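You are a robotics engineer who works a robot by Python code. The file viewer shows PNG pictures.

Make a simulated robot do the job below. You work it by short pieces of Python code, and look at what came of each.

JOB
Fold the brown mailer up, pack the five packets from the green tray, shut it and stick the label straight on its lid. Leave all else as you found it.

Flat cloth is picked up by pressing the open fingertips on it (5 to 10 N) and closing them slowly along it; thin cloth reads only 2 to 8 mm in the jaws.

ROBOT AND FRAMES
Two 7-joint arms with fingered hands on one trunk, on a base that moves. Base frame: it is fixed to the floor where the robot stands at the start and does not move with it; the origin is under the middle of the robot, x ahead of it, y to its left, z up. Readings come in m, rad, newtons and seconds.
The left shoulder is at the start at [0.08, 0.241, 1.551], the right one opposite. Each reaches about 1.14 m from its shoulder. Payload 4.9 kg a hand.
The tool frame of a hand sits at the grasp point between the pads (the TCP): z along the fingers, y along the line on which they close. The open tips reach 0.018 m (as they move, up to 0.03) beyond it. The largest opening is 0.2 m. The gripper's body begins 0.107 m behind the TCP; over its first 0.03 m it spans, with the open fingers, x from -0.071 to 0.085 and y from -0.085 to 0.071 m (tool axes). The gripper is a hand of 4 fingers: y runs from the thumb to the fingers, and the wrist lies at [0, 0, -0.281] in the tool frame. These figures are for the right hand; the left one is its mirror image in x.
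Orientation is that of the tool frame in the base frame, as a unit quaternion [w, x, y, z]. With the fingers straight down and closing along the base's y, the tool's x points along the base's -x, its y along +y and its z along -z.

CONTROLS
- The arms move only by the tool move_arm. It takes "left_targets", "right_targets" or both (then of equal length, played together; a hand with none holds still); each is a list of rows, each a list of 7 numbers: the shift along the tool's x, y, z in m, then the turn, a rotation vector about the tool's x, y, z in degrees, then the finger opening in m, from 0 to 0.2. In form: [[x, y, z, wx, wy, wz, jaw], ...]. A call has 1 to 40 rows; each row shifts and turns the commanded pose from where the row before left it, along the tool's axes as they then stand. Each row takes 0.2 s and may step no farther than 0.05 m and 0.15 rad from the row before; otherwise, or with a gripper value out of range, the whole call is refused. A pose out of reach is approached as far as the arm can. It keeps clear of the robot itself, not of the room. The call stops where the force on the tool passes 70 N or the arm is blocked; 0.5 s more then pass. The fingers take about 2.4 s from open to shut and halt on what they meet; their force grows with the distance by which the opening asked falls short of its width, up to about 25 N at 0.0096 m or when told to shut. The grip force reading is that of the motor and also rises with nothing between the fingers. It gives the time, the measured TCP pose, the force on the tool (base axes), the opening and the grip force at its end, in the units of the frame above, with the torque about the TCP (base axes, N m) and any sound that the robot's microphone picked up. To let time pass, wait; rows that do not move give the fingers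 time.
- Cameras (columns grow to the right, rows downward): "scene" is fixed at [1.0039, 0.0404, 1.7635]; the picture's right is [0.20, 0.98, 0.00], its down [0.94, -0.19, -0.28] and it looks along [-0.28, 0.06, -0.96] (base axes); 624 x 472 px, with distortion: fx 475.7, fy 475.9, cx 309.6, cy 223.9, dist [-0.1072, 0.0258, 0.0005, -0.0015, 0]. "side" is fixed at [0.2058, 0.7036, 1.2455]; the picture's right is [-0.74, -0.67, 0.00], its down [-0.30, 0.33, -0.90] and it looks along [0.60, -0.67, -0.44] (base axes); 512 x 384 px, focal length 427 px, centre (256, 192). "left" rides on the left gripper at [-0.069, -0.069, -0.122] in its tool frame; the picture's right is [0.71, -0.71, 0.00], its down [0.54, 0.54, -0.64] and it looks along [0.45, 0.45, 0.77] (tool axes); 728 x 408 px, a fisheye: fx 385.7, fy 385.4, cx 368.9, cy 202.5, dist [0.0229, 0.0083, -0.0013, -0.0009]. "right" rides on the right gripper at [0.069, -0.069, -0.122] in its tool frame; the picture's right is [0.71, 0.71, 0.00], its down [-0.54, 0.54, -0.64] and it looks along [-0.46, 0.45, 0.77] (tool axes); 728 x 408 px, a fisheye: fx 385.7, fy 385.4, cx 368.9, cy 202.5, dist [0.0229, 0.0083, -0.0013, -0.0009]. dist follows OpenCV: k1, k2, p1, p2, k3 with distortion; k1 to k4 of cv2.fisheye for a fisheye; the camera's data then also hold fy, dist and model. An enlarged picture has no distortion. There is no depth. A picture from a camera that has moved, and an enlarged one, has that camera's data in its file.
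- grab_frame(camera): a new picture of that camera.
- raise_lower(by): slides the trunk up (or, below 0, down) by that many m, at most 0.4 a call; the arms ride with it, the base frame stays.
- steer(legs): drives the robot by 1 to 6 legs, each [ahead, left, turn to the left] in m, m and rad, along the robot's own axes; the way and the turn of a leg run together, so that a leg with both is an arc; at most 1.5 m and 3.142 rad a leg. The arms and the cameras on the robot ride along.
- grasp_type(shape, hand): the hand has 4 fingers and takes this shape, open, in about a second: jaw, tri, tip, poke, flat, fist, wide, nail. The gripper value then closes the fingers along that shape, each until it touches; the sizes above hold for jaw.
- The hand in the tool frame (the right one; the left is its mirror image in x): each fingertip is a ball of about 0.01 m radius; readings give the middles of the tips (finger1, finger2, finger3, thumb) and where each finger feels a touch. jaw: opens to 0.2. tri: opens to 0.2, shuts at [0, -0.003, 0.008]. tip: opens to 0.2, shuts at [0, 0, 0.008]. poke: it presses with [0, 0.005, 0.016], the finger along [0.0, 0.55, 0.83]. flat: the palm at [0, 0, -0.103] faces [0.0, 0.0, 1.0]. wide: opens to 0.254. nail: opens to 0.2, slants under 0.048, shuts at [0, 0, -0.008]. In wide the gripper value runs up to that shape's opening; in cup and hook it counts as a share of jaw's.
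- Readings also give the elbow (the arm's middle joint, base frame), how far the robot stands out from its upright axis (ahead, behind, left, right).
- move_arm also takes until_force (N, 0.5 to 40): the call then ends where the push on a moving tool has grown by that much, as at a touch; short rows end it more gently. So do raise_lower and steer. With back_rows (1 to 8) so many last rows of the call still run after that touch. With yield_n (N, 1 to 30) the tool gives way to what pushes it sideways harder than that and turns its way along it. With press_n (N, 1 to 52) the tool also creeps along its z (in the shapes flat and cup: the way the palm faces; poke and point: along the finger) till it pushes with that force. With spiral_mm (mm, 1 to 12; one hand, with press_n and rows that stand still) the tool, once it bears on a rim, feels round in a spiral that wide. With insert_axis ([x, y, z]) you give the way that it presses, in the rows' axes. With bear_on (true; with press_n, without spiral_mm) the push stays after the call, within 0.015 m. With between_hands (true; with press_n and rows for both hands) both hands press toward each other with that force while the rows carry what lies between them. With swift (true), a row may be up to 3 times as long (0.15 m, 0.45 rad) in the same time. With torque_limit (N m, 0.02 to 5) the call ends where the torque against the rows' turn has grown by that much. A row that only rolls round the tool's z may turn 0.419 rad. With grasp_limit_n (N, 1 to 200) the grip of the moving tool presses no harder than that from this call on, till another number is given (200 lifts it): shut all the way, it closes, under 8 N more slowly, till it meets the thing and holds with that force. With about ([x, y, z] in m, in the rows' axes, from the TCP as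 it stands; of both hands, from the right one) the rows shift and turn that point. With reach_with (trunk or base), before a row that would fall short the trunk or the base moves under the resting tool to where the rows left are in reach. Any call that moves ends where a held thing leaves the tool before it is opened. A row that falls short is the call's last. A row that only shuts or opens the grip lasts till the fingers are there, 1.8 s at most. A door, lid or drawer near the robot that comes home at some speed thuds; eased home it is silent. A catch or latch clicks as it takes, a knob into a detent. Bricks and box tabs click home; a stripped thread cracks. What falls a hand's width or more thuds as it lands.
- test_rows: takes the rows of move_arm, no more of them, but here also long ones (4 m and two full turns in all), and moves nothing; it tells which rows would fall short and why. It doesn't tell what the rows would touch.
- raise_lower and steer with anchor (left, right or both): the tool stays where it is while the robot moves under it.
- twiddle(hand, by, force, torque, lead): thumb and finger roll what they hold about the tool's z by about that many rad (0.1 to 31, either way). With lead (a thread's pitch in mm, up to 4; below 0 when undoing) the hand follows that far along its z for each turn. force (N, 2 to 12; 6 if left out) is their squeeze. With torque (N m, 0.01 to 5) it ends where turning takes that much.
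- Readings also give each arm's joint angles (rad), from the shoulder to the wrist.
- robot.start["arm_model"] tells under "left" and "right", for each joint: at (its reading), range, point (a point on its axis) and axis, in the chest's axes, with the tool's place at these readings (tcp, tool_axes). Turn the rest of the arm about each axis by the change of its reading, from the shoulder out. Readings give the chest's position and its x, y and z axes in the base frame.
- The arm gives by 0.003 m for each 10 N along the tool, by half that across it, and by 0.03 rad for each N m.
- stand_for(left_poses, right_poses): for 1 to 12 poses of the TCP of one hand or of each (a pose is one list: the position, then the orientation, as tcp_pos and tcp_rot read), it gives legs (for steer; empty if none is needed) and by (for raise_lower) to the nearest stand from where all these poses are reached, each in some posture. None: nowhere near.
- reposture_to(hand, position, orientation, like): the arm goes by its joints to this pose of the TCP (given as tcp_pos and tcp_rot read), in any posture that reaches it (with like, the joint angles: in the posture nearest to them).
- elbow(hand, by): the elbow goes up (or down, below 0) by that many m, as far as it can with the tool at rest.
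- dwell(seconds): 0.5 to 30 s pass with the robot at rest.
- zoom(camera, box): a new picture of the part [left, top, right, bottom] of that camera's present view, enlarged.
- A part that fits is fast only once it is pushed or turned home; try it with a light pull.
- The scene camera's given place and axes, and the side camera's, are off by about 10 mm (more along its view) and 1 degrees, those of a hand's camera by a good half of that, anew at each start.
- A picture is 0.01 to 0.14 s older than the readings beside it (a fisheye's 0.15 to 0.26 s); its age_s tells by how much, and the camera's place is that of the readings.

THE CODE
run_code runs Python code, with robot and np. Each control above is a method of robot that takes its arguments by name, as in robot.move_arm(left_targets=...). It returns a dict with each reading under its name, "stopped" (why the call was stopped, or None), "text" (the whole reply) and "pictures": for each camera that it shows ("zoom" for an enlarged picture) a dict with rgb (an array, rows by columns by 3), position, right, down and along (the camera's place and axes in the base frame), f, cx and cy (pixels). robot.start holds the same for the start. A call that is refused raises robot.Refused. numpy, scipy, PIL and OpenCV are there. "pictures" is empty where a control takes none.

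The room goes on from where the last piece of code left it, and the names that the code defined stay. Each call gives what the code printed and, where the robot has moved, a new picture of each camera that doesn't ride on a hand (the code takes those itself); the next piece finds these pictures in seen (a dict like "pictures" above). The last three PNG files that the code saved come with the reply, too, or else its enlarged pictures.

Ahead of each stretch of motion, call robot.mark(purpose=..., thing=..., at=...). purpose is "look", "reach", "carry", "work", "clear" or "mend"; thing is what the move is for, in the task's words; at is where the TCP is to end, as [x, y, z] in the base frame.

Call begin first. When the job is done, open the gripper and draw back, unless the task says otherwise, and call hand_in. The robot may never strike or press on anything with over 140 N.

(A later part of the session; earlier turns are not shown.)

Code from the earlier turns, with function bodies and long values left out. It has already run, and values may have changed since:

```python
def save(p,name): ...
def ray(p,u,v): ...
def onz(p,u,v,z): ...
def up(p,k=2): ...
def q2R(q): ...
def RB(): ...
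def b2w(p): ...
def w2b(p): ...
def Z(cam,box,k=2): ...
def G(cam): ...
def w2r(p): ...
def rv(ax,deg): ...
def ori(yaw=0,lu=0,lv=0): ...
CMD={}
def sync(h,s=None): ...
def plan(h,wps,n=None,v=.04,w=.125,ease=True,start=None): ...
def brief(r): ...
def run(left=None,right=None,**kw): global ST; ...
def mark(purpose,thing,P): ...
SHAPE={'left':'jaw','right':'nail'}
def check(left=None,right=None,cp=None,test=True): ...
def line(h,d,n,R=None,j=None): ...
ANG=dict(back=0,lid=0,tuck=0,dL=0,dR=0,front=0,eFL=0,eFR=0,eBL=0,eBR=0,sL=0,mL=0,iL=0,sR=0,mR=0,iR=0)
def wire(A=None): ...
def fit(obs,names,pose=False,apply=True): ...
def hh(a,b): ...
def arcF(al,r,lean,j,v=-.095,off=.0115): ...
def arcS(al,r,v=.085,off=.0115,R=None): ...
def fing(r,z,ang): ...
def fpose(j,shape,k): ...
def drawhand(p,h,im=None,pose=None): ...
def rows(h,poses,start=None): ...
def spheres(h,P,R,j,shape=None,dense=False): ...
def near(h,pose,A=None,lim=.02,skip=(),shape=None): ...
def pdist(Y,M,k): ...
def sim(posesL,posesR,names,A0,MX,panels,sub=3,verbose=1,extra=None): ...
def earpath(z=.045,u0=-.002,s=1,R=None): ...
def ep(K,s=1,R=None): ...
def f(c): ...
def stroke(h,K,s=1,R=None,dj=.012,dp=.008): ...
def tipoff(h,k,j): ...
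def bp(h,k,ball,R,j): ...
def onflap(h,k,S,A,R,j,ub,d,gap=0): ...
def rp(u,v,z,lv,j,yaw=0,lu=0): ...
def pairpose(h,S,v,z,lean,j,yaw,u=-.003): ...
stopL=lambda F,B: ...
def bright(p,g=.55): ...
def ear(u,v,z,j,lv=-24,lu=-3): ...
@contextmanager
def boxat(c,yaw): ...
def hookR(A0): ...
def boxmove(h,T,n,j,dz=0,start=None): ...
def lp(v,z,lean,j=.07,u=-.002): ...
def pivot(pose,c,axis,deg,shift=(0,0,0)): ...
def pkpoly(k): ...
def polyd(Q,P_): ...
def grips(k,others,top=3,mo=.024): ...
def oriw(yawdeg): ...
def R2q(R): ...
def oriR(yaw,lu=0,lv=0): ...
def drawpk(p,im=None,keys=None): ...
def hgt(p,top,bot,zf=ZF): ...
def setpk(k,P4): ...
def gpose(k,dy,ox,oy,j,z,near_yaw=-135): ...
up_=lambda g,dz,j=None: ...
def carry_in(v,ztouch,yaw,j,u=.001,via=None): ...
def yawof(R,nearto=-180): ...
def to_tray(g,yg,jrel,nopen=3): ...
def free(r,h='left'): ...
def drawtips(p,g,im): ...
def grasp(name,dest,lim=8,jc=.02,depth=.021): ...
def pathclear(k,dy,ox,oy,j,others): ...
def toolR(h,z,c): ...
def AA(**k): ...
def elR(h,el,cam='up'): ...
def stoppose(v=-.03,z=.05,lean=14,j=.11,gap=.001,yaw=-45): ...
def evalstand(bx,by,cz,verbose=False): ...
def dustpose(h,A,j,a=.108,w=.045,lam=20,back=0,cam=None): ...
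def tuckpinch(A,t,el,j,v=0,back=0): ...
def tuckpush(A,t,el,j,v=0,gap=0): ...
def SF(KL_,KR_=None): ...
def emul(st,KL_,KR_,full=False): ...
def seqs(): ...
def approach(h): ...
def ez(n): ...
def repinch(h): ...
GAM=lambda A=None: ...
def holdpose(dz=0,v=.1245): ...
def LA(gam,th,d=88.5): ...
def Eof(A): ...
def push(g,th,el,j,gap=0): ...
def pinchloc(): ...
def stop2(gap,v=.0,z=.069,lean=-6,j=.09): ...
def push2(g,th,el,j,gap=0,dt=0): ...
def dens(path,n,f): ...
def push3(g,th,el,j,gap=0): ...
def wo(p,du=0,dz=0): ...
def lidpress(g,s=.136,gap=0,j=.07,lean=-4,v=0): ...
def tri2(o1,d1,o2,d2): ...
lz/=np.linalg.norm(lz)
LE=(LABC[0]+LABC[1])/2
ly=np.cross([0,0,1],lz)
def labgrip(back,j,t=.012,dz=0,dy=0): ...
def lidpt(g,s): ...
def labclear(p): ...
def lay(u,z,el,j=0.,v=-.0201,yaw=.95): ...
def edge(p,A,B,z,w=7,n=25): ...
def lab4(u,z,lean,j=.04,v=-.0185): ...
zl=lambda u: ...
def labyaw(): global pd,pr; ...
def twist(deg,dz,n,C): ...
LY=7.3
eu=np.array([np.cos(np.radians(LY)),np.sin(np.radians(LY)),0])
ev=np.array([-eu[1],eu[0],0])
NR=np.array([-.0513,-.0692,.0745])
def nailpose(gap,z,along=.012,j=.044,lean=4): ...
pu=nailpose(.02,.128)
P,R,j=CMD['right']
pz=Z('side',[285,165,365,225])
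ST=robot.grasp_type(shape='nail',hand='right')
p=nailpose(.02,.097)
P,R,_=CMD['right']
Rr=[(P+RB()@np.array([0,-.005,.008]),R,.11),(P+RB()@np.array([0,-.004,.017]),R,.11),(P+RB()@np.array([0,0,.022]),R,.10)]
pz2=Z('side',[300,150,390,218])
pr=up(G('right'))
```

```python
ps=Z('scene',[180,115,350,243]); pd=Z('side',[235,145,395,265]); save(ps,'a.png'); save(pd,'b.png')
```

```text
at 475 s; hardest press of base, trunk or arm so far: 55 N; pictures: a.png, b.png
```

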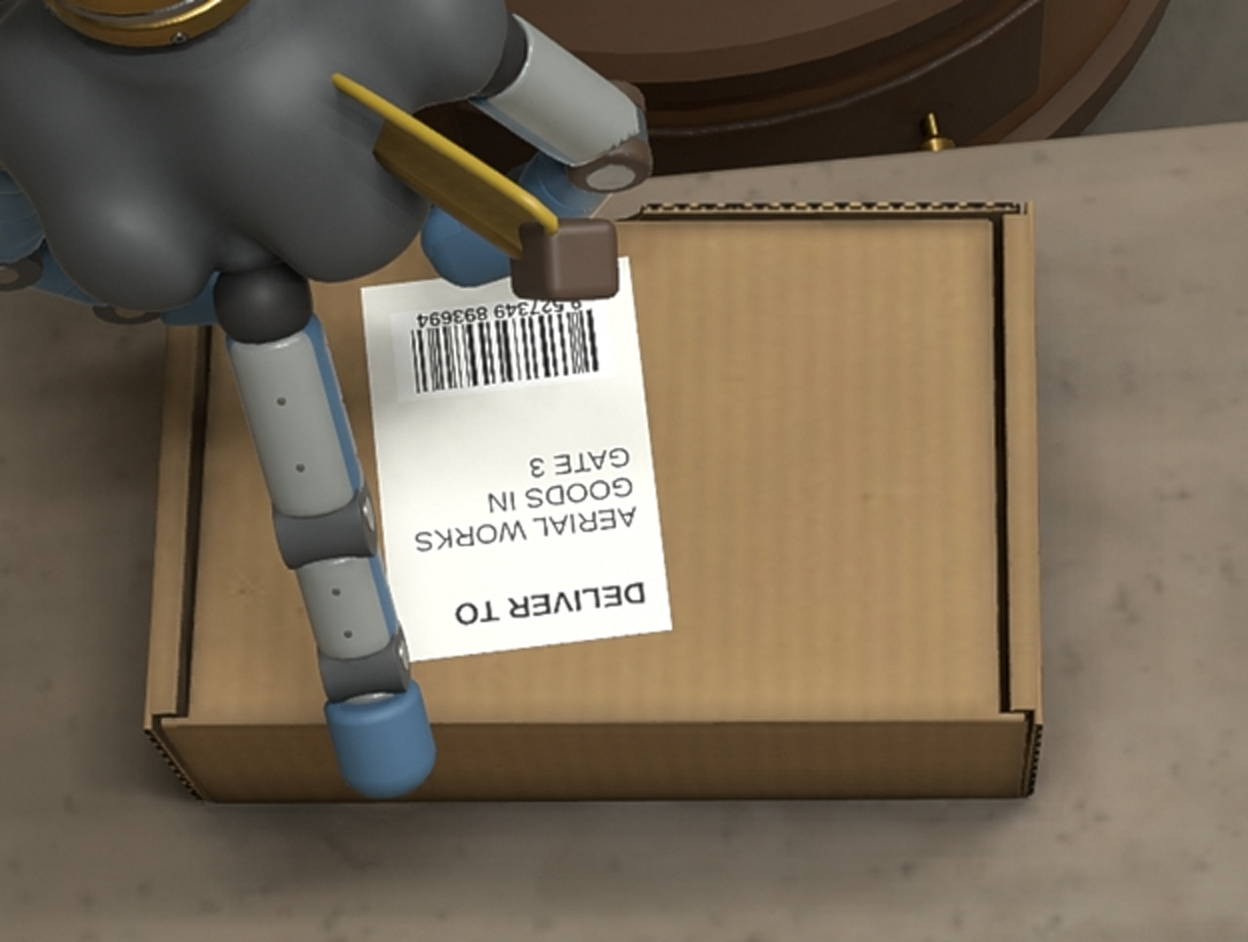

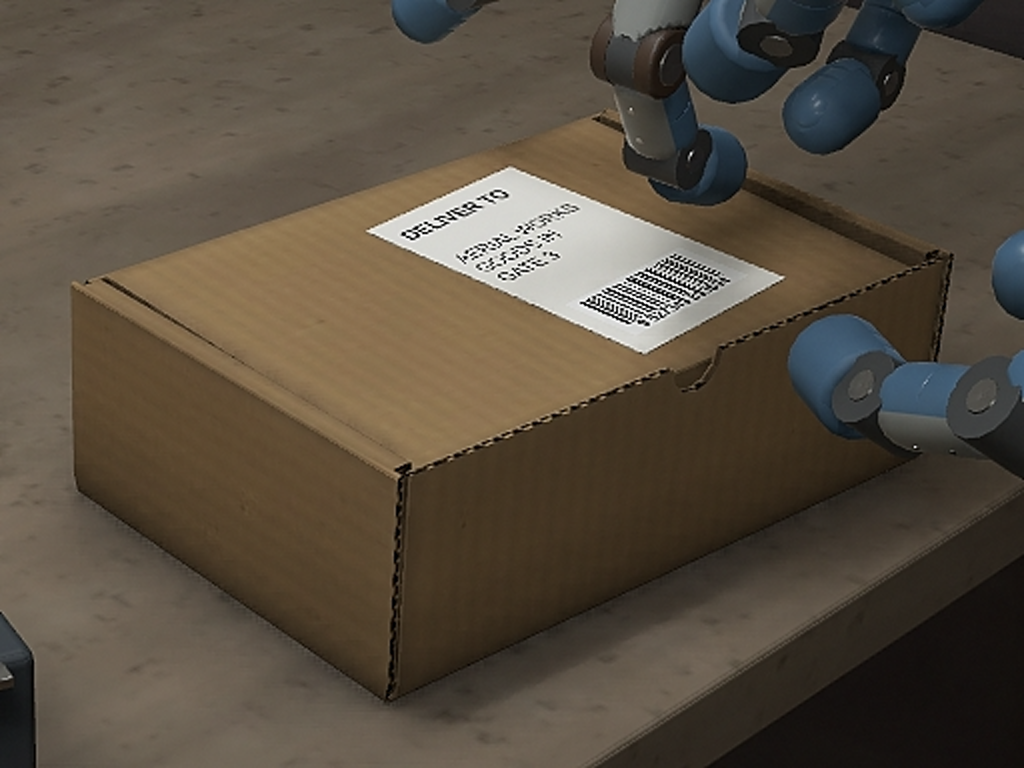

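```python
obs=[(pd,'front',-.151,.118,409,469),(pd,'base',-.076,.12,389,695),(pd,'base',.076,.12,80,486),(pd,'front',-.151,-.118,944,256),
(ps,'lid',.301,.11,993,223),(ps,'base',.076,-.12,201,797),(ps,'base',.076,.12,1029,790),(ps,'lid',.151,.11,1001,714),(ps,'lid',.151,-.11,187,718),(ps,'front',-.151,.118,1019,212)]
fit(obs,[],pose=True)
print('lid back',edge(ps,(450,722),(990,720),.078,w=5),'lid front',edge(ps,(660,222),(985,220),.074,w=4),'lid left',edge(ps,(993,235),(1001,700),lambda s:.074+.004*s,w=4))
print('label left',edge(ps,(630,275),(670,620),lambda s:.0745+.003*s),'far',edge(ps,(425,659),(662,632),.0775),'right',edge(ps,(363,298),(380,490),lambda s:.0745+.002*s,w=5))
for nm,A_,B_ in[('FL',(672,631),(367,231)),('NL',(628,257),(645,353)),('NR',(361,289),(784,278))]: q=tri2(*ray(ps,*A_),*ray(pd,*B_)); print(nm,w2b(q[0]),round(q[1],4))
P=np.array(ST['right_tcp_pos']); R=q2R(ST['right_tcp_rot']); print([w2b(P+R@np.array(t)) for t in ST['right_fingertips']])
```

```text
{} pose [ 2.5  8.  -0.9] res [-5.  5.  1.  1.  1. -1. -5.  1. -3. -5.  5. -2. -4.  1. -6.  1.  2.  1. -1. -1.]
lid back (array([0.0768, 0.0351, 0.078 ]), -0.0) lid front (array([-0.0735,  0.0623,  0.074 ]), 0.07) lid left (array([0.0023, 0.1107, 0.076 ]), 0.2)
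label left (array([-0.0039,  0.0146,  0.076 ]), 7.31) far (array([ 0.0546, -0.0136,  0.0775]), 7.06) right (array([-0.0203, -0.0643,  0.0755]), 7.31)
FL [0.0505 0.0212 0.0776] 0.0009
NL [-0.062   0.0071  0.0747] 0.0001
NR [-0.0524 -0.0681  0.0746] 0.0002
[array([ 0.1002, -0.0462,  0.124 ]), array([-0.0356, -0.0951,  0.1215]), array([-0.1848, -0.0874,  0.1265]), array([-0.044 , -0.0333,  0.1247])]
at 475 s; hardest press of base, trunk or arm so far: 55 N; pictures: none, as the robot has not moved
```

```python
LY=7.25; eu=np.array([np.cos(np.radians(LY)),np.sin(np.radians(LY)),0]); ev=np.array([-eu[1],eu[0],0]); NR=np.array([-.0524,-.0681,.0746])
sync('right'); P,R,j=CMD['right']; t2=np.array(ST['right_fingertips'][1])
C=NR+eu*.012-ev*.016
def at2(C,z): C=C.copy(); C[2]=z; return (b2w(C)-R@t2,R,j)
Rr=plan('right',[at2(C,.098)],n=4); Rr+=[at2(C,z) for z in np.arange(.095,.078,-.002)]
mark('mend','label',at2(C,.086)[0]); r=run(right=Rr,until_force=2.5); print(ST['right_fingertips'])
P=np.array(ST['right_tcp_pos']); Rm=q2R(ST['right_tcp_rot']); print([w2b(P+Rm@np.array(t)) for t in ST['right_fingertips']])
pz2=Z('side',[320,160,390,213]); pr=up(G('right')); save(pz2,'a.png'); save(pr,'b.png')
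```

```text
t 477.9 stopped stopped in row 12 (right hand): the force on the tool changed by as much as was asked; the commanded pose now lies on the row's line, as far along as the tool got
left box [-0.1719  0.0395  0.1847] err [-0.0002  0.0005 -0.0003] 0.4deg F [ 0.3 -0.3  0.3] w 0.0902 gf 0.1 elbow(room) [-0.82  0.38  0.32]
right box [-0.0428 -0.0521  0.077 ] err [0. 0. 0.] 0.0deg F [-0.4 -0.7  1.9] w 0.0439 gf 0.1 elbow(room) [-0.5   0.09  0.36]
  > right_touch: [-, [0.0003, 0.0317, 0.0009], -, -]
  > right joints allow a turn about the tool's z of: [0.349, -4.712]
  > hardest press of base, trunk or arm so far: 55 N
  > stops so far: 1
  > stopped in row 12 (right hand): the force on the tool changed by as much as was asked; the commanded pose now lies on the row's line, as far along as the tool got
[[0.1461, -0.0002, -0.0132], [0.0003, 0.0309, -0.0072], [-0.1464, 0.0004, -0.0133], [-0.0004, -0.032, -0.0084]]
[array([ 0.1019, -0.0325,  0.0908]), array([-0.0382, -0.0831,  0.0821]), array([-0.1877, -0.0738,  0.0897]), array([-0.0477, -0.0211,  0.0876])]
at 478 s; hardest press of base, trunk or arm so far: 55 N; pictures: scene, side, a.png, b.png
```

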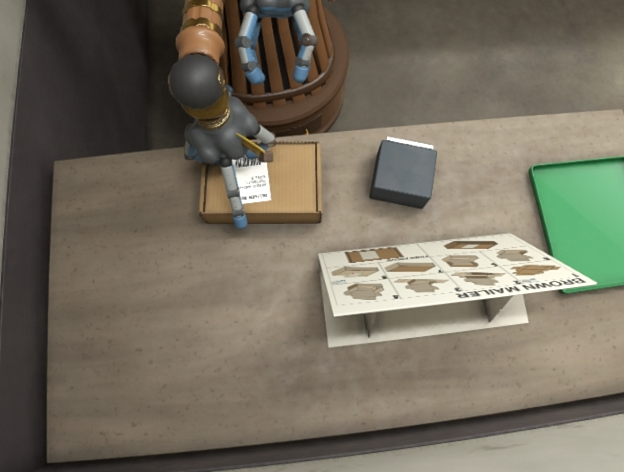

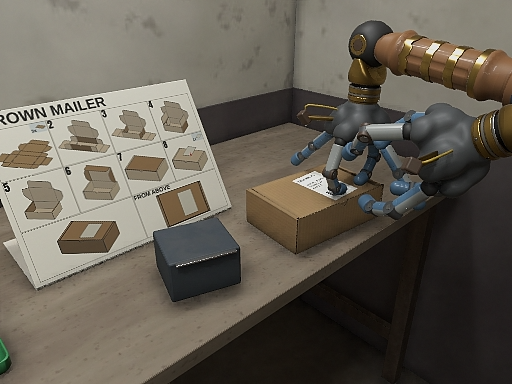

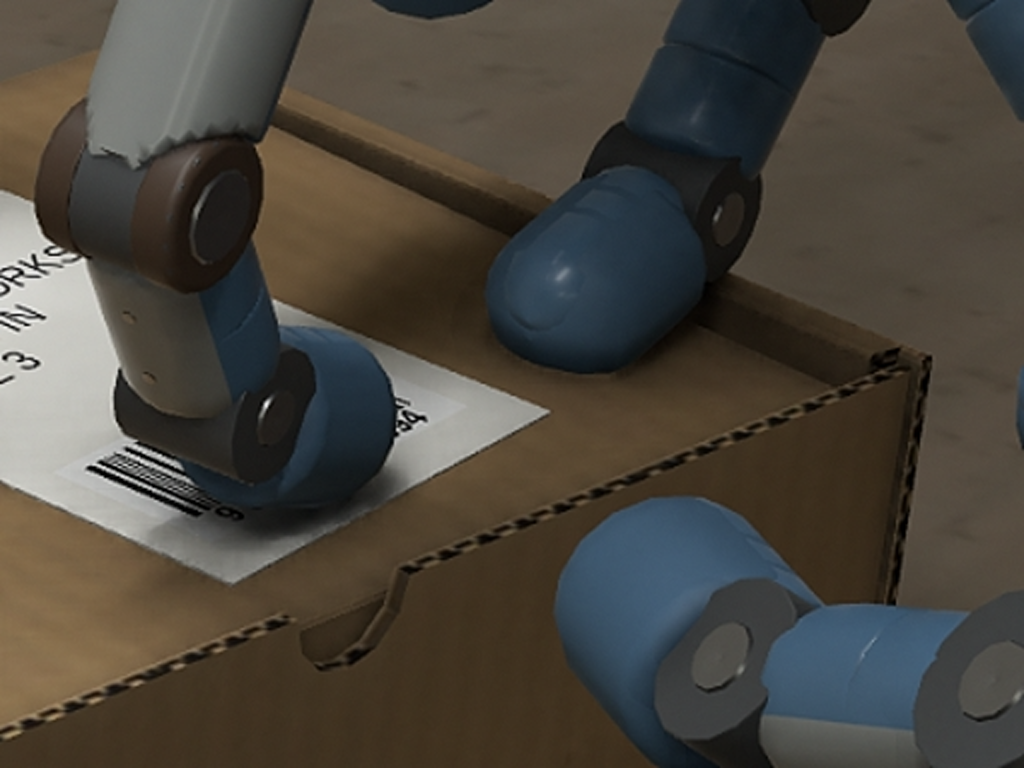

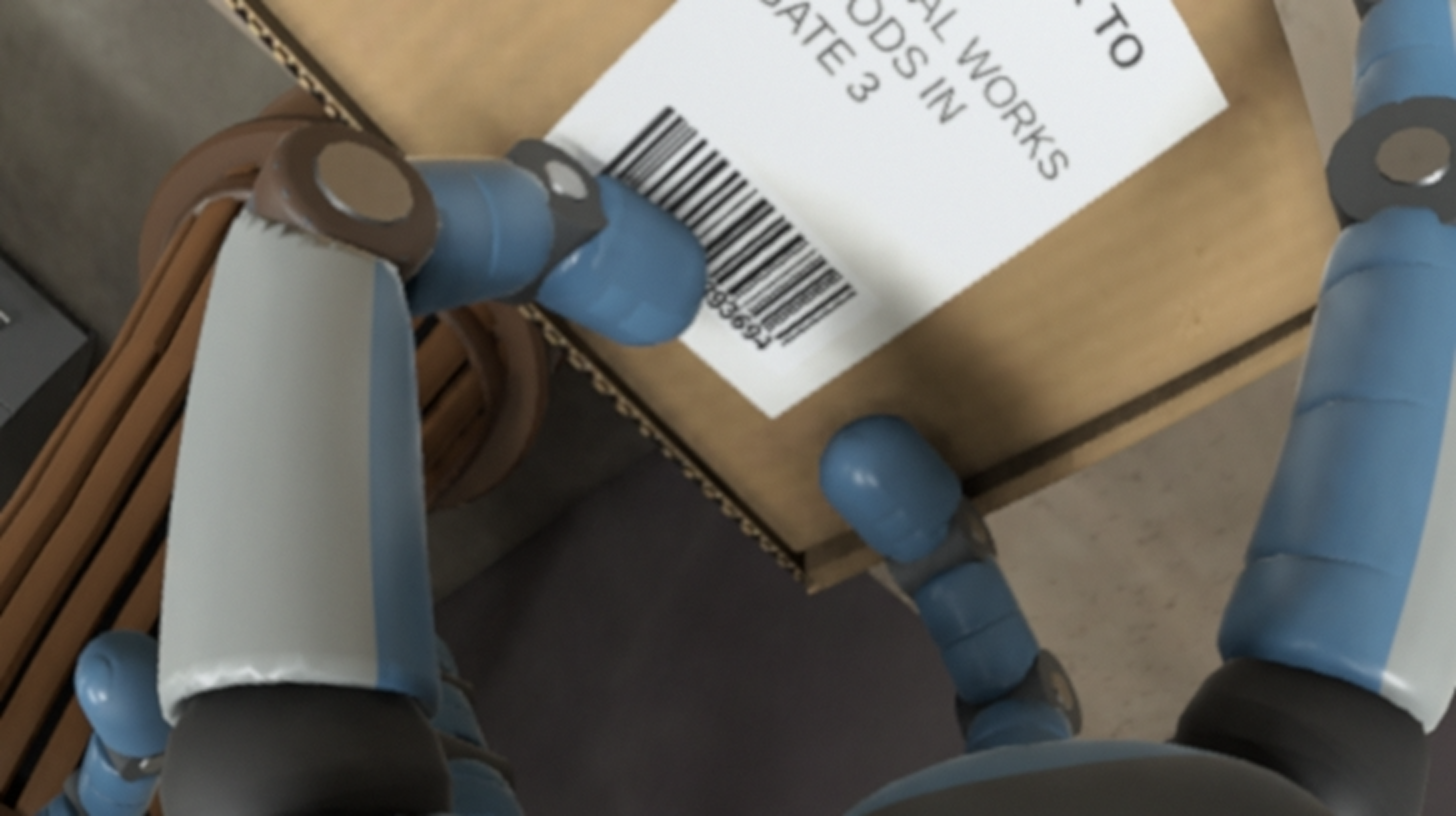

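```python
def tipinfo():
    P=np.array(ST['right_tcp_pos']); Rm=q2R(ST['right_tcp_rot']); c=w2b(P+Rm@np.array(ST['right_fingertips'][1])); print('tip',c,'gap to first edge',round(float(-(c-NR)@ev),4))
tipinfo()
Rr=line('right',ev*.0145+[0,0,-.0003],7)+line('right',ev*.0145+[0,0,-.0003],1)*2
mark('mend','label',Rr[-1][0]); r=run(right=Rr); tipinfo()
pz2=Z('side',[320,160,390,213]); pr=up(G('right')); save(pz2,'a.png'); save(pr,'b.png')
```

```text
tip [-0.0382 -0.0831  0.0821] gap to first edge 0.0167
t 480.0 stopped None
left box [-0.1719  0.0392  0.1848] err [-0.0003  0.0002 -0.0002] 0.4deg F [-0.6  0.3 -0.3] w 0.0902 gf 0.1 elbow(room) [-0.82  0.38  0.32]
right box [-0.0445 -0.0399  0.0783] err [-0.0003 -0.0022  0.0016] 0.2deg F [-0.6 -2.9  2.2] w 0.0463 gf 0.0 elbow(room) [-0.5   0.1   0.36]
  > left_mean force: [0.01, -0.06, 0.04]
  > right_mean force: [-0.36, -2.99, 3.4]
  > right_touch: [-, [0.0021, 0.0304, 0.003], -, -]
  > right joints allow a turn about the tool's z of: [0.349, -4.712]
  > hardest press of base, trunk or arm so far: 55 N
  > stops so far: 1
tip [-0.0398 -0.0727  0.0832] gap to first edge 0.0061
at 480 s; hardest press of base, trunk or arm so far: 55 N; pictures: scene, side, a.png, b.png
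```

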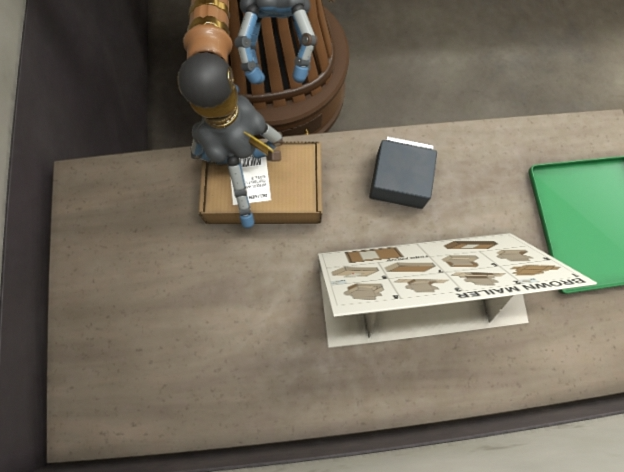

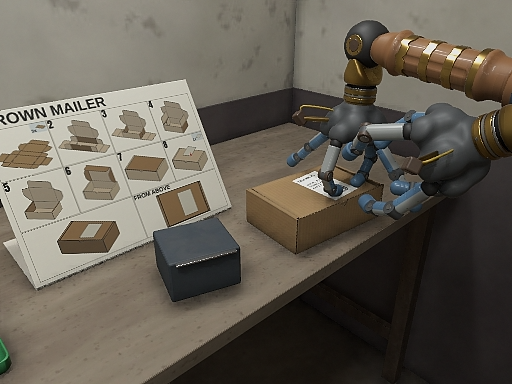

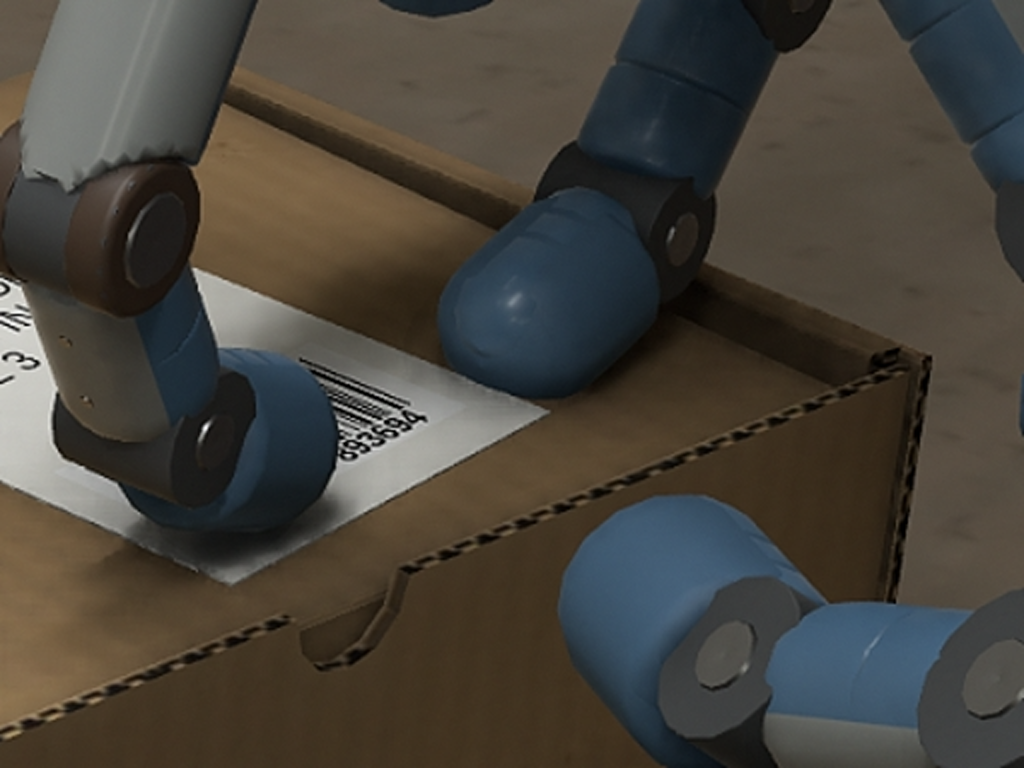

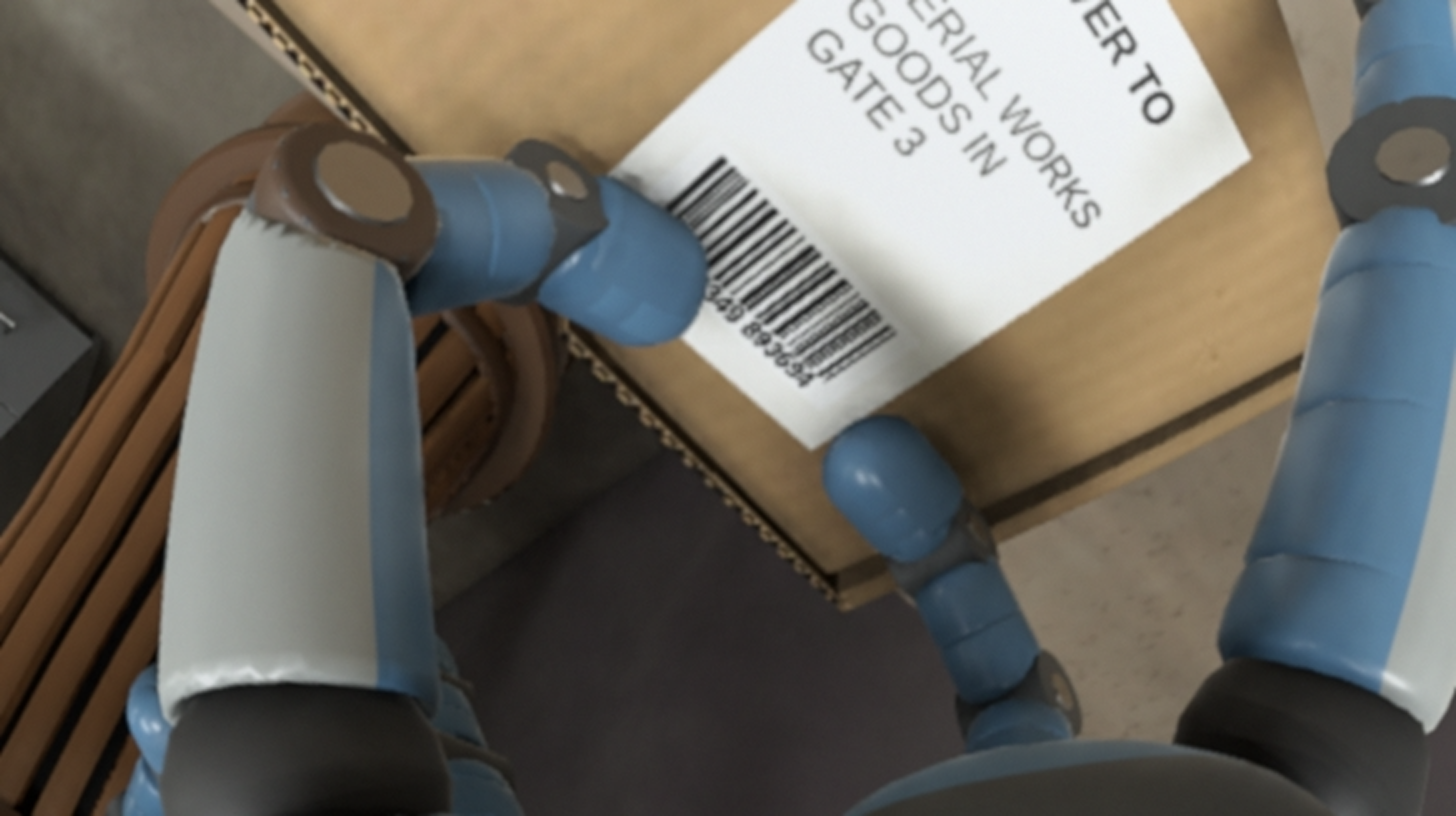

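```python
Rr=line('right',ev*.006,4)+line('right',ev*.006,1)*2
mark('mend','label',Rr[-1][0]); r=run(right=Rr); tipinfo()
pz2=Z('side',[320,160,390,213]); pr=up(G('right')); save(pz2,'a.png'); save(pr,'b.png')
```

```text
t 481.3 stopped None
left box [-0.172   0.0391  0.1847] err [-0.0004  0.0002 -0.0003] 0.4deg F [-1.3 -0.1 -0.2] w 0.0902 gf 0.0 elbow(room) [-0.82  0.38  0.32]
right box [-0.0448 -0.0333  0.0779] err [ 0.0003 -0.0016  0.0012] 0.2deg F [ 1.  -4.1  4.3] w 0.0461 gf 0.1 elbow(room) [-0.5   0.1   0.36]
  > left_mean force: [-0.08, -0.32, 0.16]
  > right_mean force: [-0.19, -3.64, 3.77]
  > right_touch: [-, [0.0019, 0.0288, 0.002], -, -]
  > right joints allow a turn about the tool's z of: [0.349, -4.712]
  > hardest press of base, trunk or arm so far: 55 N
  > stops so far: 1
tip [-0.0402 -0.0656  0.0837] gap to first edge -0.001
at 481 s; hardest press of base, trunk or arm so far: 55 N; pictures: scene, side, a.png, b.png
```

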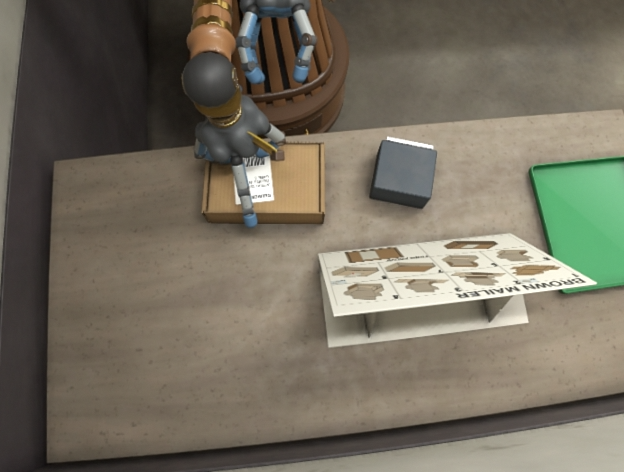

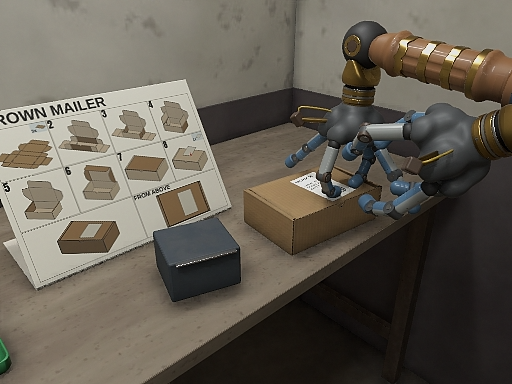

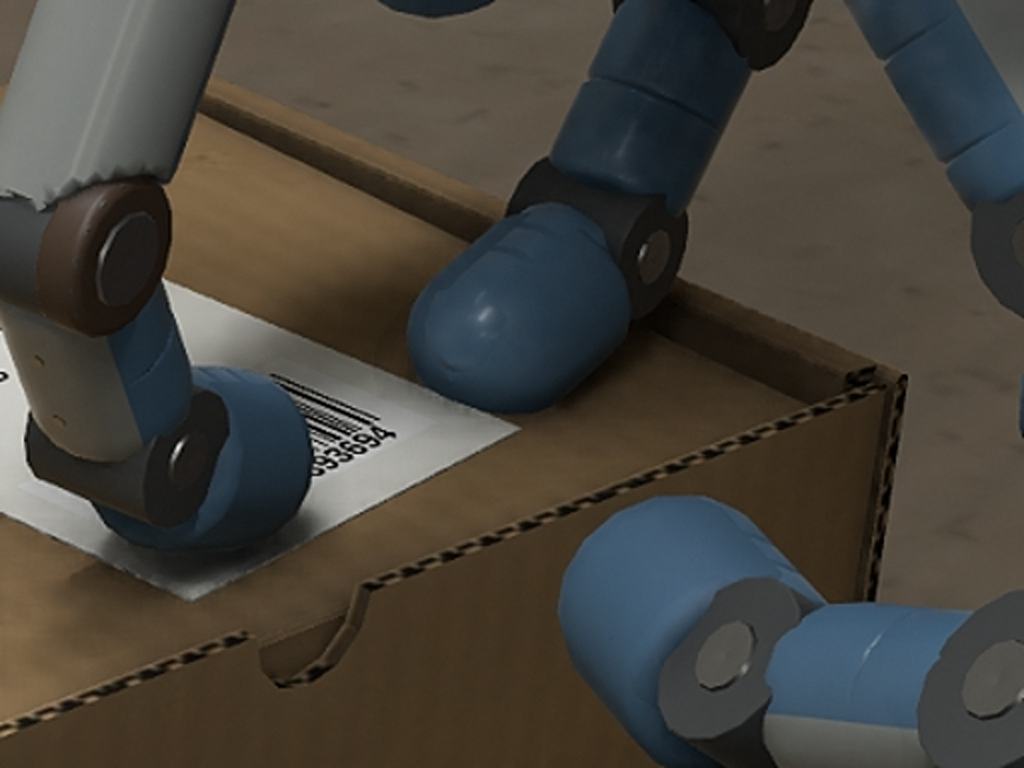

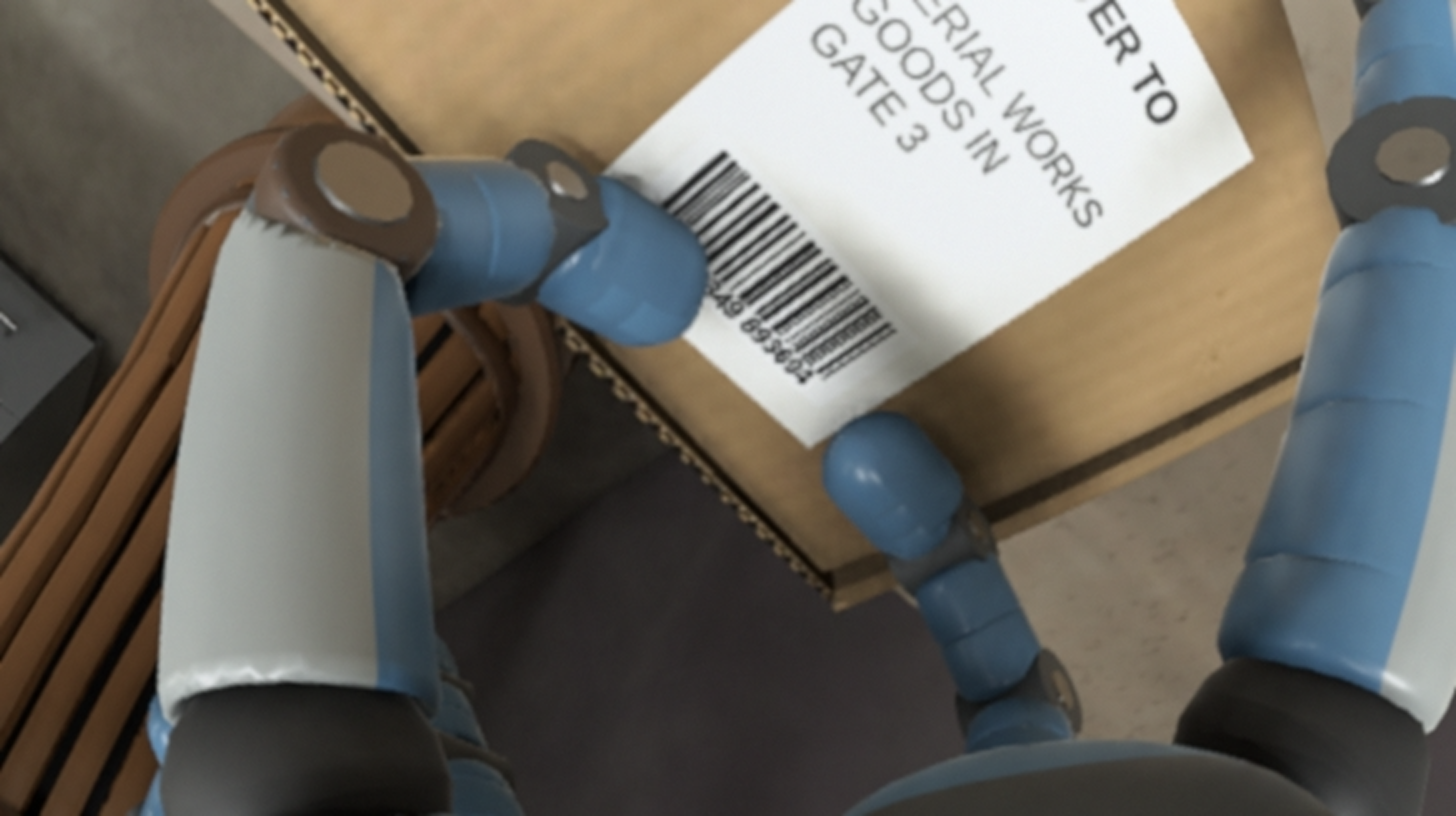

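```python
ps=Z('scene',[180,115,350,243]); pd=Z('side',[235,145,395,265]); save(ps,'a.png'); save(pd,'b.png'); print(ST['right_fingertips'])
```

```text
[[0.1461, -0.0002, -0.0132], [0.0002, 0.0321, -0.0079], [-0.1464, 0.0004, -0.0133], [-0.0004, -0.032, -0.0084]]
at 481 s; hardest press of base, trunk or arm so far: 55 N; pictures: a.png, b.png
```

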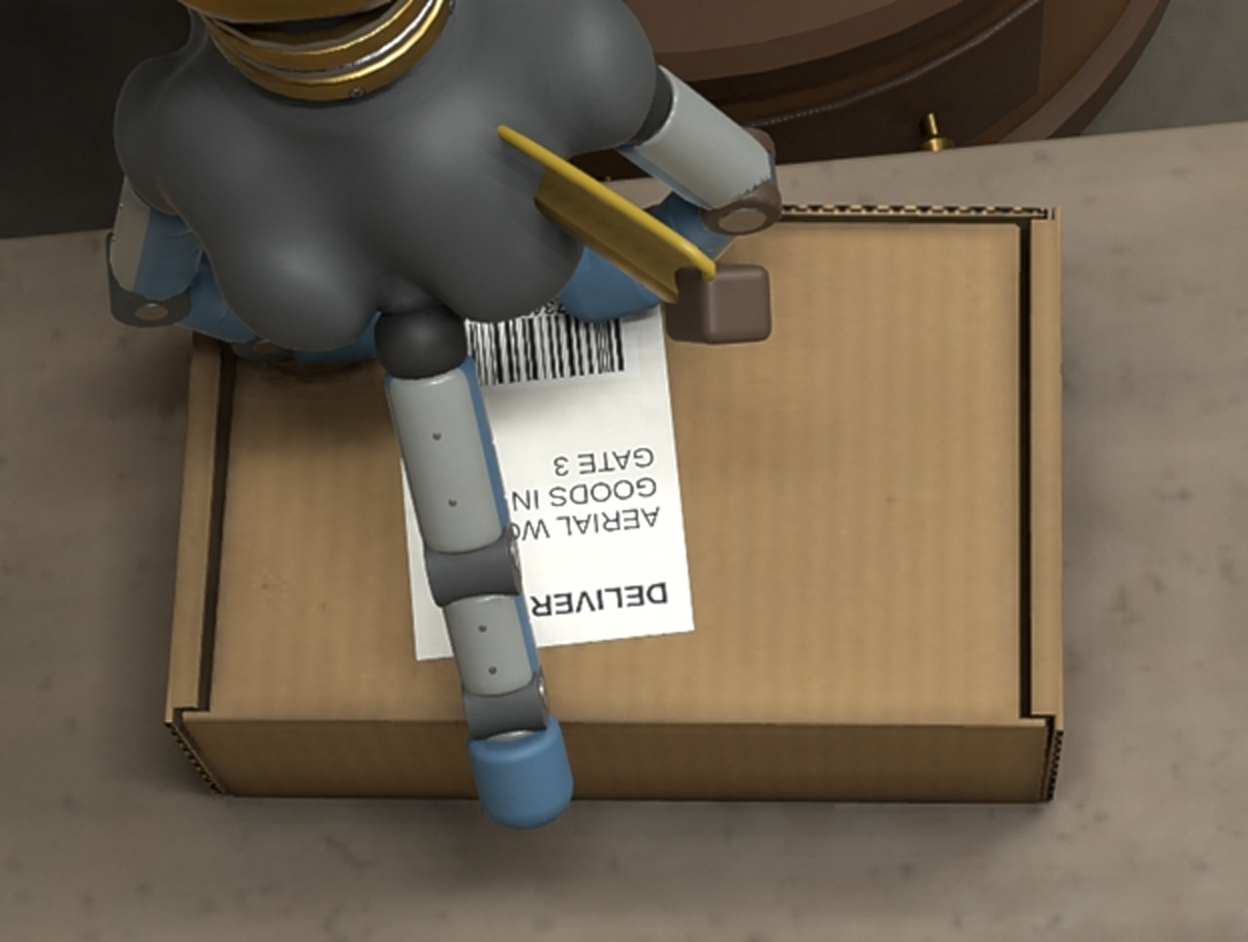

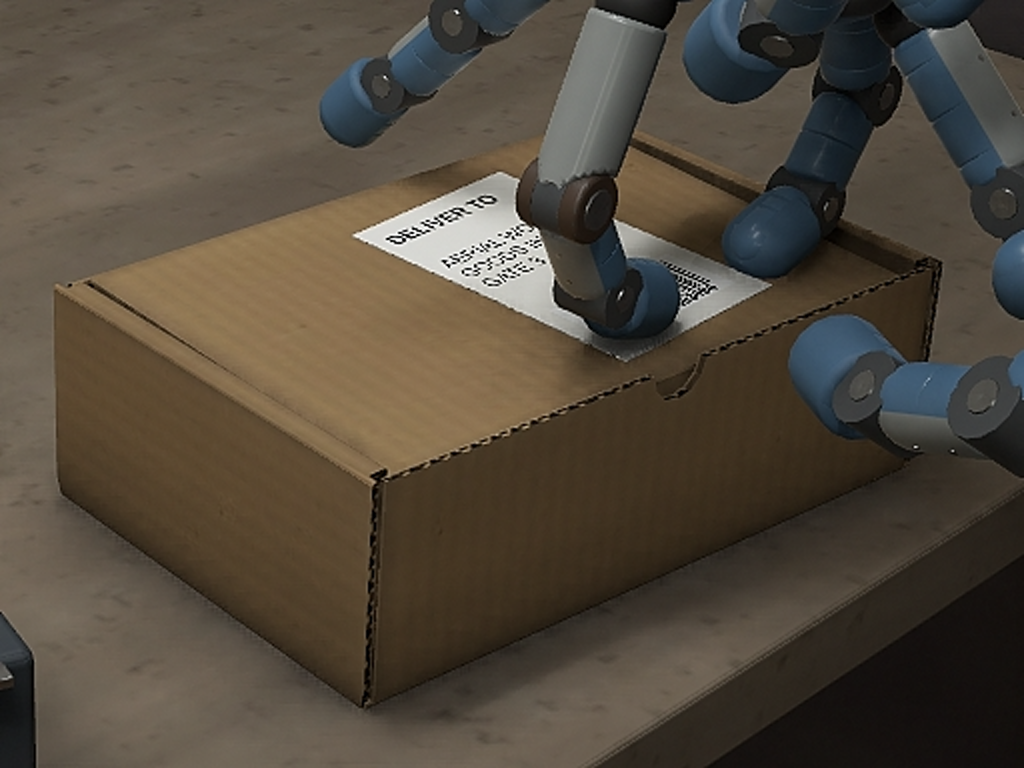

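```python
obs=[(pd,'front',-.151,.118,384,477),(pd,'base',-.076,.12,365,702),(pd,'base',.076,.12,64,489),(pd,'front',-.151,-.118,934,262),
(ps,'lid',.301,.11,1020,228),(ps,'base',.076,-.12,223,791),(ps,'base',.076,.12,1049,793),(ps,'lid',.151,.11,1020,717),(ps,'lid',.151,-.11,209,712),(ps,'front',-.151,.118,1046,218)]
fit(obs,[],pose=True)
print('lid back',edge(ps,(590,720),(1010,723),.078,w=5),'label left',edge(ps,(667,355),(692,620),lambda s:.0752+.0022*s)); print('NR',w2b(onz(pd,770,285,.78+.0746))); tipinfo()
def prclear(p,h='left'):
    X,rr=spheres(h,*p,dense=True); Y=np.c_[(X-LE)@lz,(X-LE)@ly,X[:,2]-LE[2]]
    return round(float((np.linalg.norm(Y-np.clip(Y,[.024,-.062,-.076],[.145,.062,0]),axis=1)-rr).min()),4)
def brace(gap,el=45,yaw=-25,j=.04,u=-.04,z=.058):
    R=rv([0,0,1],yaw)@elR('left',el,'left')[0]; T=[RB().T@R@tipoff('left',k,j) for k in range(4)]
    lo=sorted(T,key=lambda t:t[2])[:2]; t=min(lo,key=lambda t:t[1])
    return (b2w(np.array([u,.1240+.0105+gap,z])-t),R,j)
for el,yaw in[(32,0),(32,-25),(45,-25),(45,-45),(32,-50)]:
    p=brace(0,el,yaw); print(el,yaw,w2b(p[0]),near('left',p,ANG,.004),prclear(p)); check(left=plan('left',[p]),test=False)
```

```text
{} pose [ 1.2  6.7 -0.8] res [-4.  3.  2.  1.  0. -0. -6.  3. -3. -6.  3. -2. -4.  3. -4.  3.  2.  1. -0. -2.]
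lid back (array([0.077 , 0.0511, 0.078 ]), 0.0) label left (array([0.0082, 0.016 , 0.0763]), 7.26)
NR [-0.052  -0.0678  0.0746]
tip [-0.039  -0.0729  0.0837] gap to first edge 0.0064
32 0 [-0.0355  0.1557  0.0802] {'front': (-0.007, 'f2mid'), 'lid': (-0.0, 'f2mid'), 'tuck': (0.002, 'f2mid'), 'dL': (0.001, 'f2m2'), 'eFL': (-0.008, 'f2m2'), 'sL': (-0.011, 'f2m2'), 'mL': (0.0, 'f2m2'), 'iL': (-0.004, 'f2m2')} 0.0244
rows 7 {('left', 'printer'): (-0.006, 6), 'hands': (0.015, 3)}
  q end {'left': array([-0.33, -0.06,  0.02,  1.55, -0.17, -0.49, -2.15]), 'right': array([-0.19,  0.31,  0.04,  1.4 ,  0.05, -1.7 ,  1.79])}
32 -25 [-0.027   0.1518  0.0802] {'sL': (0.001, 'f2tip')} -0.0014
rows 7 {('left', 'printer'): (-0.015, 6), 'hands': (0.01, 3)}
  q end {'left': array([-1.87, -0.27,  1.46,  1.47,  0.77, -0.5 , -2.94]), 'right': array([-0.19,  0.31,  0.04,  1.4 ,  0.05, -1.7 ,  1.79])}
45 -25 [-0.0226  0.1498  0.0787] {'sL': (-0.001, 'f3tip'), 'mL': (-0.001, 'f3tip'), 'iL': (0.001, 'f3tip')} -0.0002
rows 7 {('left', 'printer'): (-0.015, 6), 'hands': (0.005, 3)}
  q end {'left': array([ 0.01,  0.09, -0.16,  1.51,  0.45, -0.92, -3.  ]), 'right': array([-0.19,  0.31,  0.04,  1.4 ,  0.05, -1.7 ,  1.79])}
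45 -45 [-0.0184  0.1429  0.0787] {'lid': (0.002, 'f3tip'), 'dL': (0.002, 'f3tip'), 'sL': (0.001, 'f3tip'), 'mL': (-0.001, 'f3tip'), 'iL': (-0.001, 'f3tip')} -0.0084
rows 8 {('left', 'printer'): (-0.015, 7), ('left', 'ik'): (-0.065, 7), 'hands': (0.006, 3)}
  q end {'left': array([-1.87, -0.36,  1.42,  1.59,  0.76, -0.79, -3.  ]), 'right': array([-0.18,  0.31,  0.03,  1.4 ,  0.06, -1.7 ,  1.8 ])}
32 -50 [-0.0209  0.1447  0.0802] {'sL': (0.001, 'f2tip')} -0.0121
rows 9 {('left', 'printer'): (-0.015, 8), ('left', 'ik'): (-0.081, 8), 'hands': (0.007, 4)}
  q end {'left': array([-1.87, -0.51,  1.26,  1.58,  0.96, -0.54, -3.  ]), 'right': array([-0.17,  0.31,  0.02,  1.4 ,  0.06, -1.7 ,  1.8 ])}
at 481 s; hardest press of base, trunk or arm so far: 55 N; pictures: none, as the robot has not moved
```

```python
for el,yaw,j in[(32,0,.05),(32,-10,.05),(40,-10,.05),(25,-10,.05),(32,-10,.07)]:
    p=brace(0,el,yaw,j,u=-.066,z=.058); print(el,yaw,j,w2b(p[0]),near('left',p,ANG,.004),prclear(p))
pb1=brace(.008,32,-10,.05,u=-.066,z=.058); P,R,j=CMD['left']
L=plan('left',[(b2w([-.15,.115,.15]),R,.065),(pb1[0]+RB()@np.array([-.035,.008,.018]),pb1[1],.05),pb1],v=.022)
for p in L: print(w2b(p[0]),near('left',p,ANG,.012),prclear(p))
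check(left=L)
```

```text
32 0 0.05 [-0.0597  0.1592  0.0832] {'front': (0.001, 'f2d1'), 'eFL': (0.001, 'f2d1'), 'sL': (-0.003, 'f2d1')} 0.0306
32 -10 0.05 [-0.0555  0.1578  0.0832] {'front': (0.003, 'f2d2'), 'eFL': (0.003, 'f2d2'), 'sL': (0.0, 'f2d2')} 0.0144
40 -10 0.05 [-0.0521  0.1572  0.0821] {'front': (0.003, 'f2d1'), 'eFL': (0.003, 'f2d1'), 'sL': (-0.0, 'f2d1')} 0.0136
25 -10 0.05 [-0.0585  0.1583  0.0838] {'front': (0.003, 'f2d2'), 'eFL': (0.003, 'f2d2'), 'sL': (0.0, 'f2d2')} 0.0147
32 -10 0.07 [-0.0506  0.1641  0.0892] {'sL': (0.001, 'f2d2')} 0.0049
[-0.1711  0.0413  0.1816] {} 0.1882
[-0.1696  0.0539  0.1774] {} 0.1768
[-0.1669  0.0688  0.172 ] {} 0.1628
[-0.1624  0.0858  0.1651] {} 0.146
[-0.1556  0.1038  0.1564] {} 0.1269
[-0.1463  0.1213  0.1461] {} 0.1058
[-0.1336  0.1401  0.1339] {} 0.0802
[-0.1186  0.157   0.1212] {} 0.0555
[-0.1033  0.1687  0.1097] {} 0.0374
[-0.0894  0.174   0.1006] {} 0.0249
[-0.0769  0.1735  0.0936] {} 0.0184
[-0.0657  0.1701  0.088 ] {} 0.0148
[-0.0555  0.1658  0.0832] {'front': (0.011, 'f2d1'), 'eFL': (0.011, 'f2d1'), 'sL': (0.008, 'f2d1')} 0.0085
rows 13 {('left', 'printer'): (-0.011, 11), 'hands': (0.034, 0)}
  q end {'left': array([-0.25, -0.1 ,  0.06,  1.6 ,  0.35, -0.52, -2.76]), 'right': array([-0.16,  0.31,  0.  ,  1.4 ,  0.07, -1.7 ,  1.8 ])}
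  test: every row is in reach
left fingertips at the last pose, as now bent (base frame): [[0.625, 0.25, 0.825], [0.596, 0.179, 0.826], [0.634, 0.163, 0.891], [0.664, 0.235, 0.891]]
at 481 s; hardest press of base, trunk or arm so far: 55 N; pictures: scene, side
```

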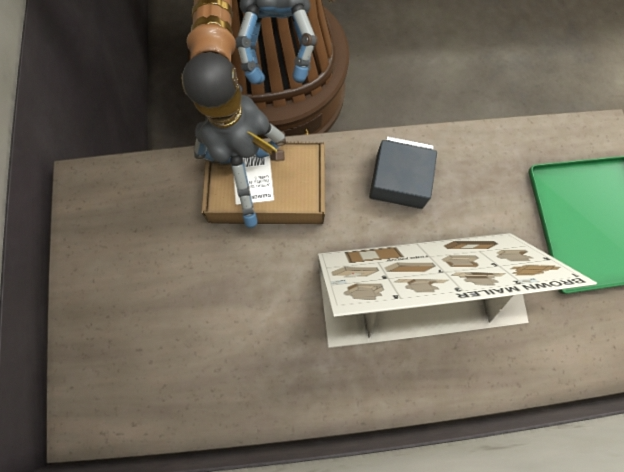

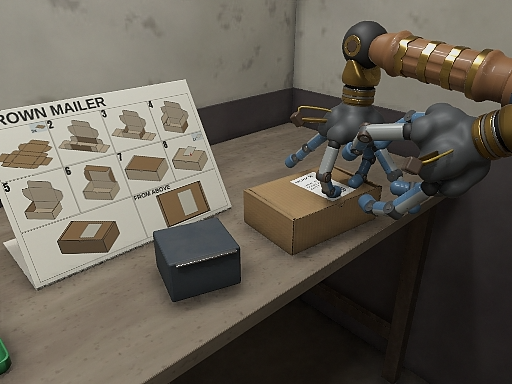

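```python
pb1=brace(.010,32,-3,.045,u=-.066,z=.058); P,R,j=CMD['left']
L=[(a,b,.045) for a,b,_ in plan('left',[(b2w([-.15,.115,.15]),R,.045),(pb1[0]+RB()@np.array([-.035,.006,.018]),pb1[1],.045),pb1],v=.022)]
print(min(prclear(p) for p in L),near('left',pb1,ANG,.012)); check(left=L)
mark('mend','mailer (brace it)',pb1[0]); r=run(left=L); print(ST['left_fingertips'])
if free(r):
    sync('left'); r=run(left=line('left',[0,-.013,0],6),until_force=2)
tipinfo(); ps=Z('scene',[180,90,400,255]); save(ps,'a.png')
```

```text
0.0209 {'front': (0.011, 'f2d1'), 'eFL': (0.011, 'f2d1'), 'sL': (0.008, 'f2d1')}
rows 12 {('left', 'printer'): (-0.009, 11), 'hands': (0.048, 0)}
  q end {'left': array([-0.31, -0.12,  0.05,  1.61,  0.02, -0.48, -2.37]), 'right': array([-0.17,  0.31,  0.  ,  1.4 ,  0.07, -1.7 ,  1.8 ])}
  test: every row is in reach
left fingertips at the last pose, as now bent (base frame): [[0.617, 0.253, 0.824], [0.596, 0.178, 0.824], [0.636, 0.167, 0.89], [0.657, 0.242, 0.89]]
t 484.4 stopped None
left box [-0.0603  0.1663  0.0803] err [-0.001  -0.0006 -0.0014] 0.3deg F [ 0.5 -0.5  0.3] w 0.0443 gf 0.0 elbow(room) [-0.72  0.42  0.3 ]
right box [-0.0441 -0.0403  0.0782] err [ 0.0004 -0.0012  0.0015] 0.2deg F [ 0.9 -3.5  2.6] w 0.0457 gf 0.1 elbow(room) [-0.5   0.1   0.36]
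  > right_touch: [-, [0.0028, 0.0297, 0.0014], -, -]
  > left joints allow a turn about the tool's z of: [0.698, -6.283]
  > hardest press of base, trunk or arm so far: 55 N
  > stops so far: 1
[[-0.032, 0.0, 0.0082], [-0.0002, 0.0319, 0.0081], [0.0313, -0.0002, 0.0076], [0.0001, -0.0322, 0.0082]]
t 485.9 stopped stopped in row 5 (left hand): the force on the tool changed by as much as was asked; the commanded pose now lies on the row's line, as far along as the tool got
left box [-0.0609  0.1617  0.0819] err [0. 0. 0.] 0.0deg F [ 0.8  1.7 -0.6] w 0.0442 gf 0.0 elbow(room) [-0.71  0.42  0.3 ]
right box [-0.044  -0.0411  0.0784] err [ 0.0003 -0.002   0.0017] 0.5deg F [-0.7 -2.2 -0.1] w 0.0457 gf 0.0 elbow(room) [-0.5   0.1   0.36]
  > left_touch: [-, [0.0071, 0.048, 0.002], -, -]
  > right_touch: [-, [0.0048, 0.0267, 0.001], -, -]
  > left joints allow a turn about the tool's z of: [0.698, -6.283]
  > hardest press of base, trunk or arm so far: 55 N
  > stops so far: 1
  > stopped in row 5 (left hand): the force on the tool changed by as much as was asked; the commanded pose now lies on the row's line, as far along as the tool got
tip [-0.0399 -0.0729  0.0835] gap to first edge 0.0064
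at 486 s; hardest press of base, trunk or arm so far: 55 N; pictures: scene, side, a.png
```

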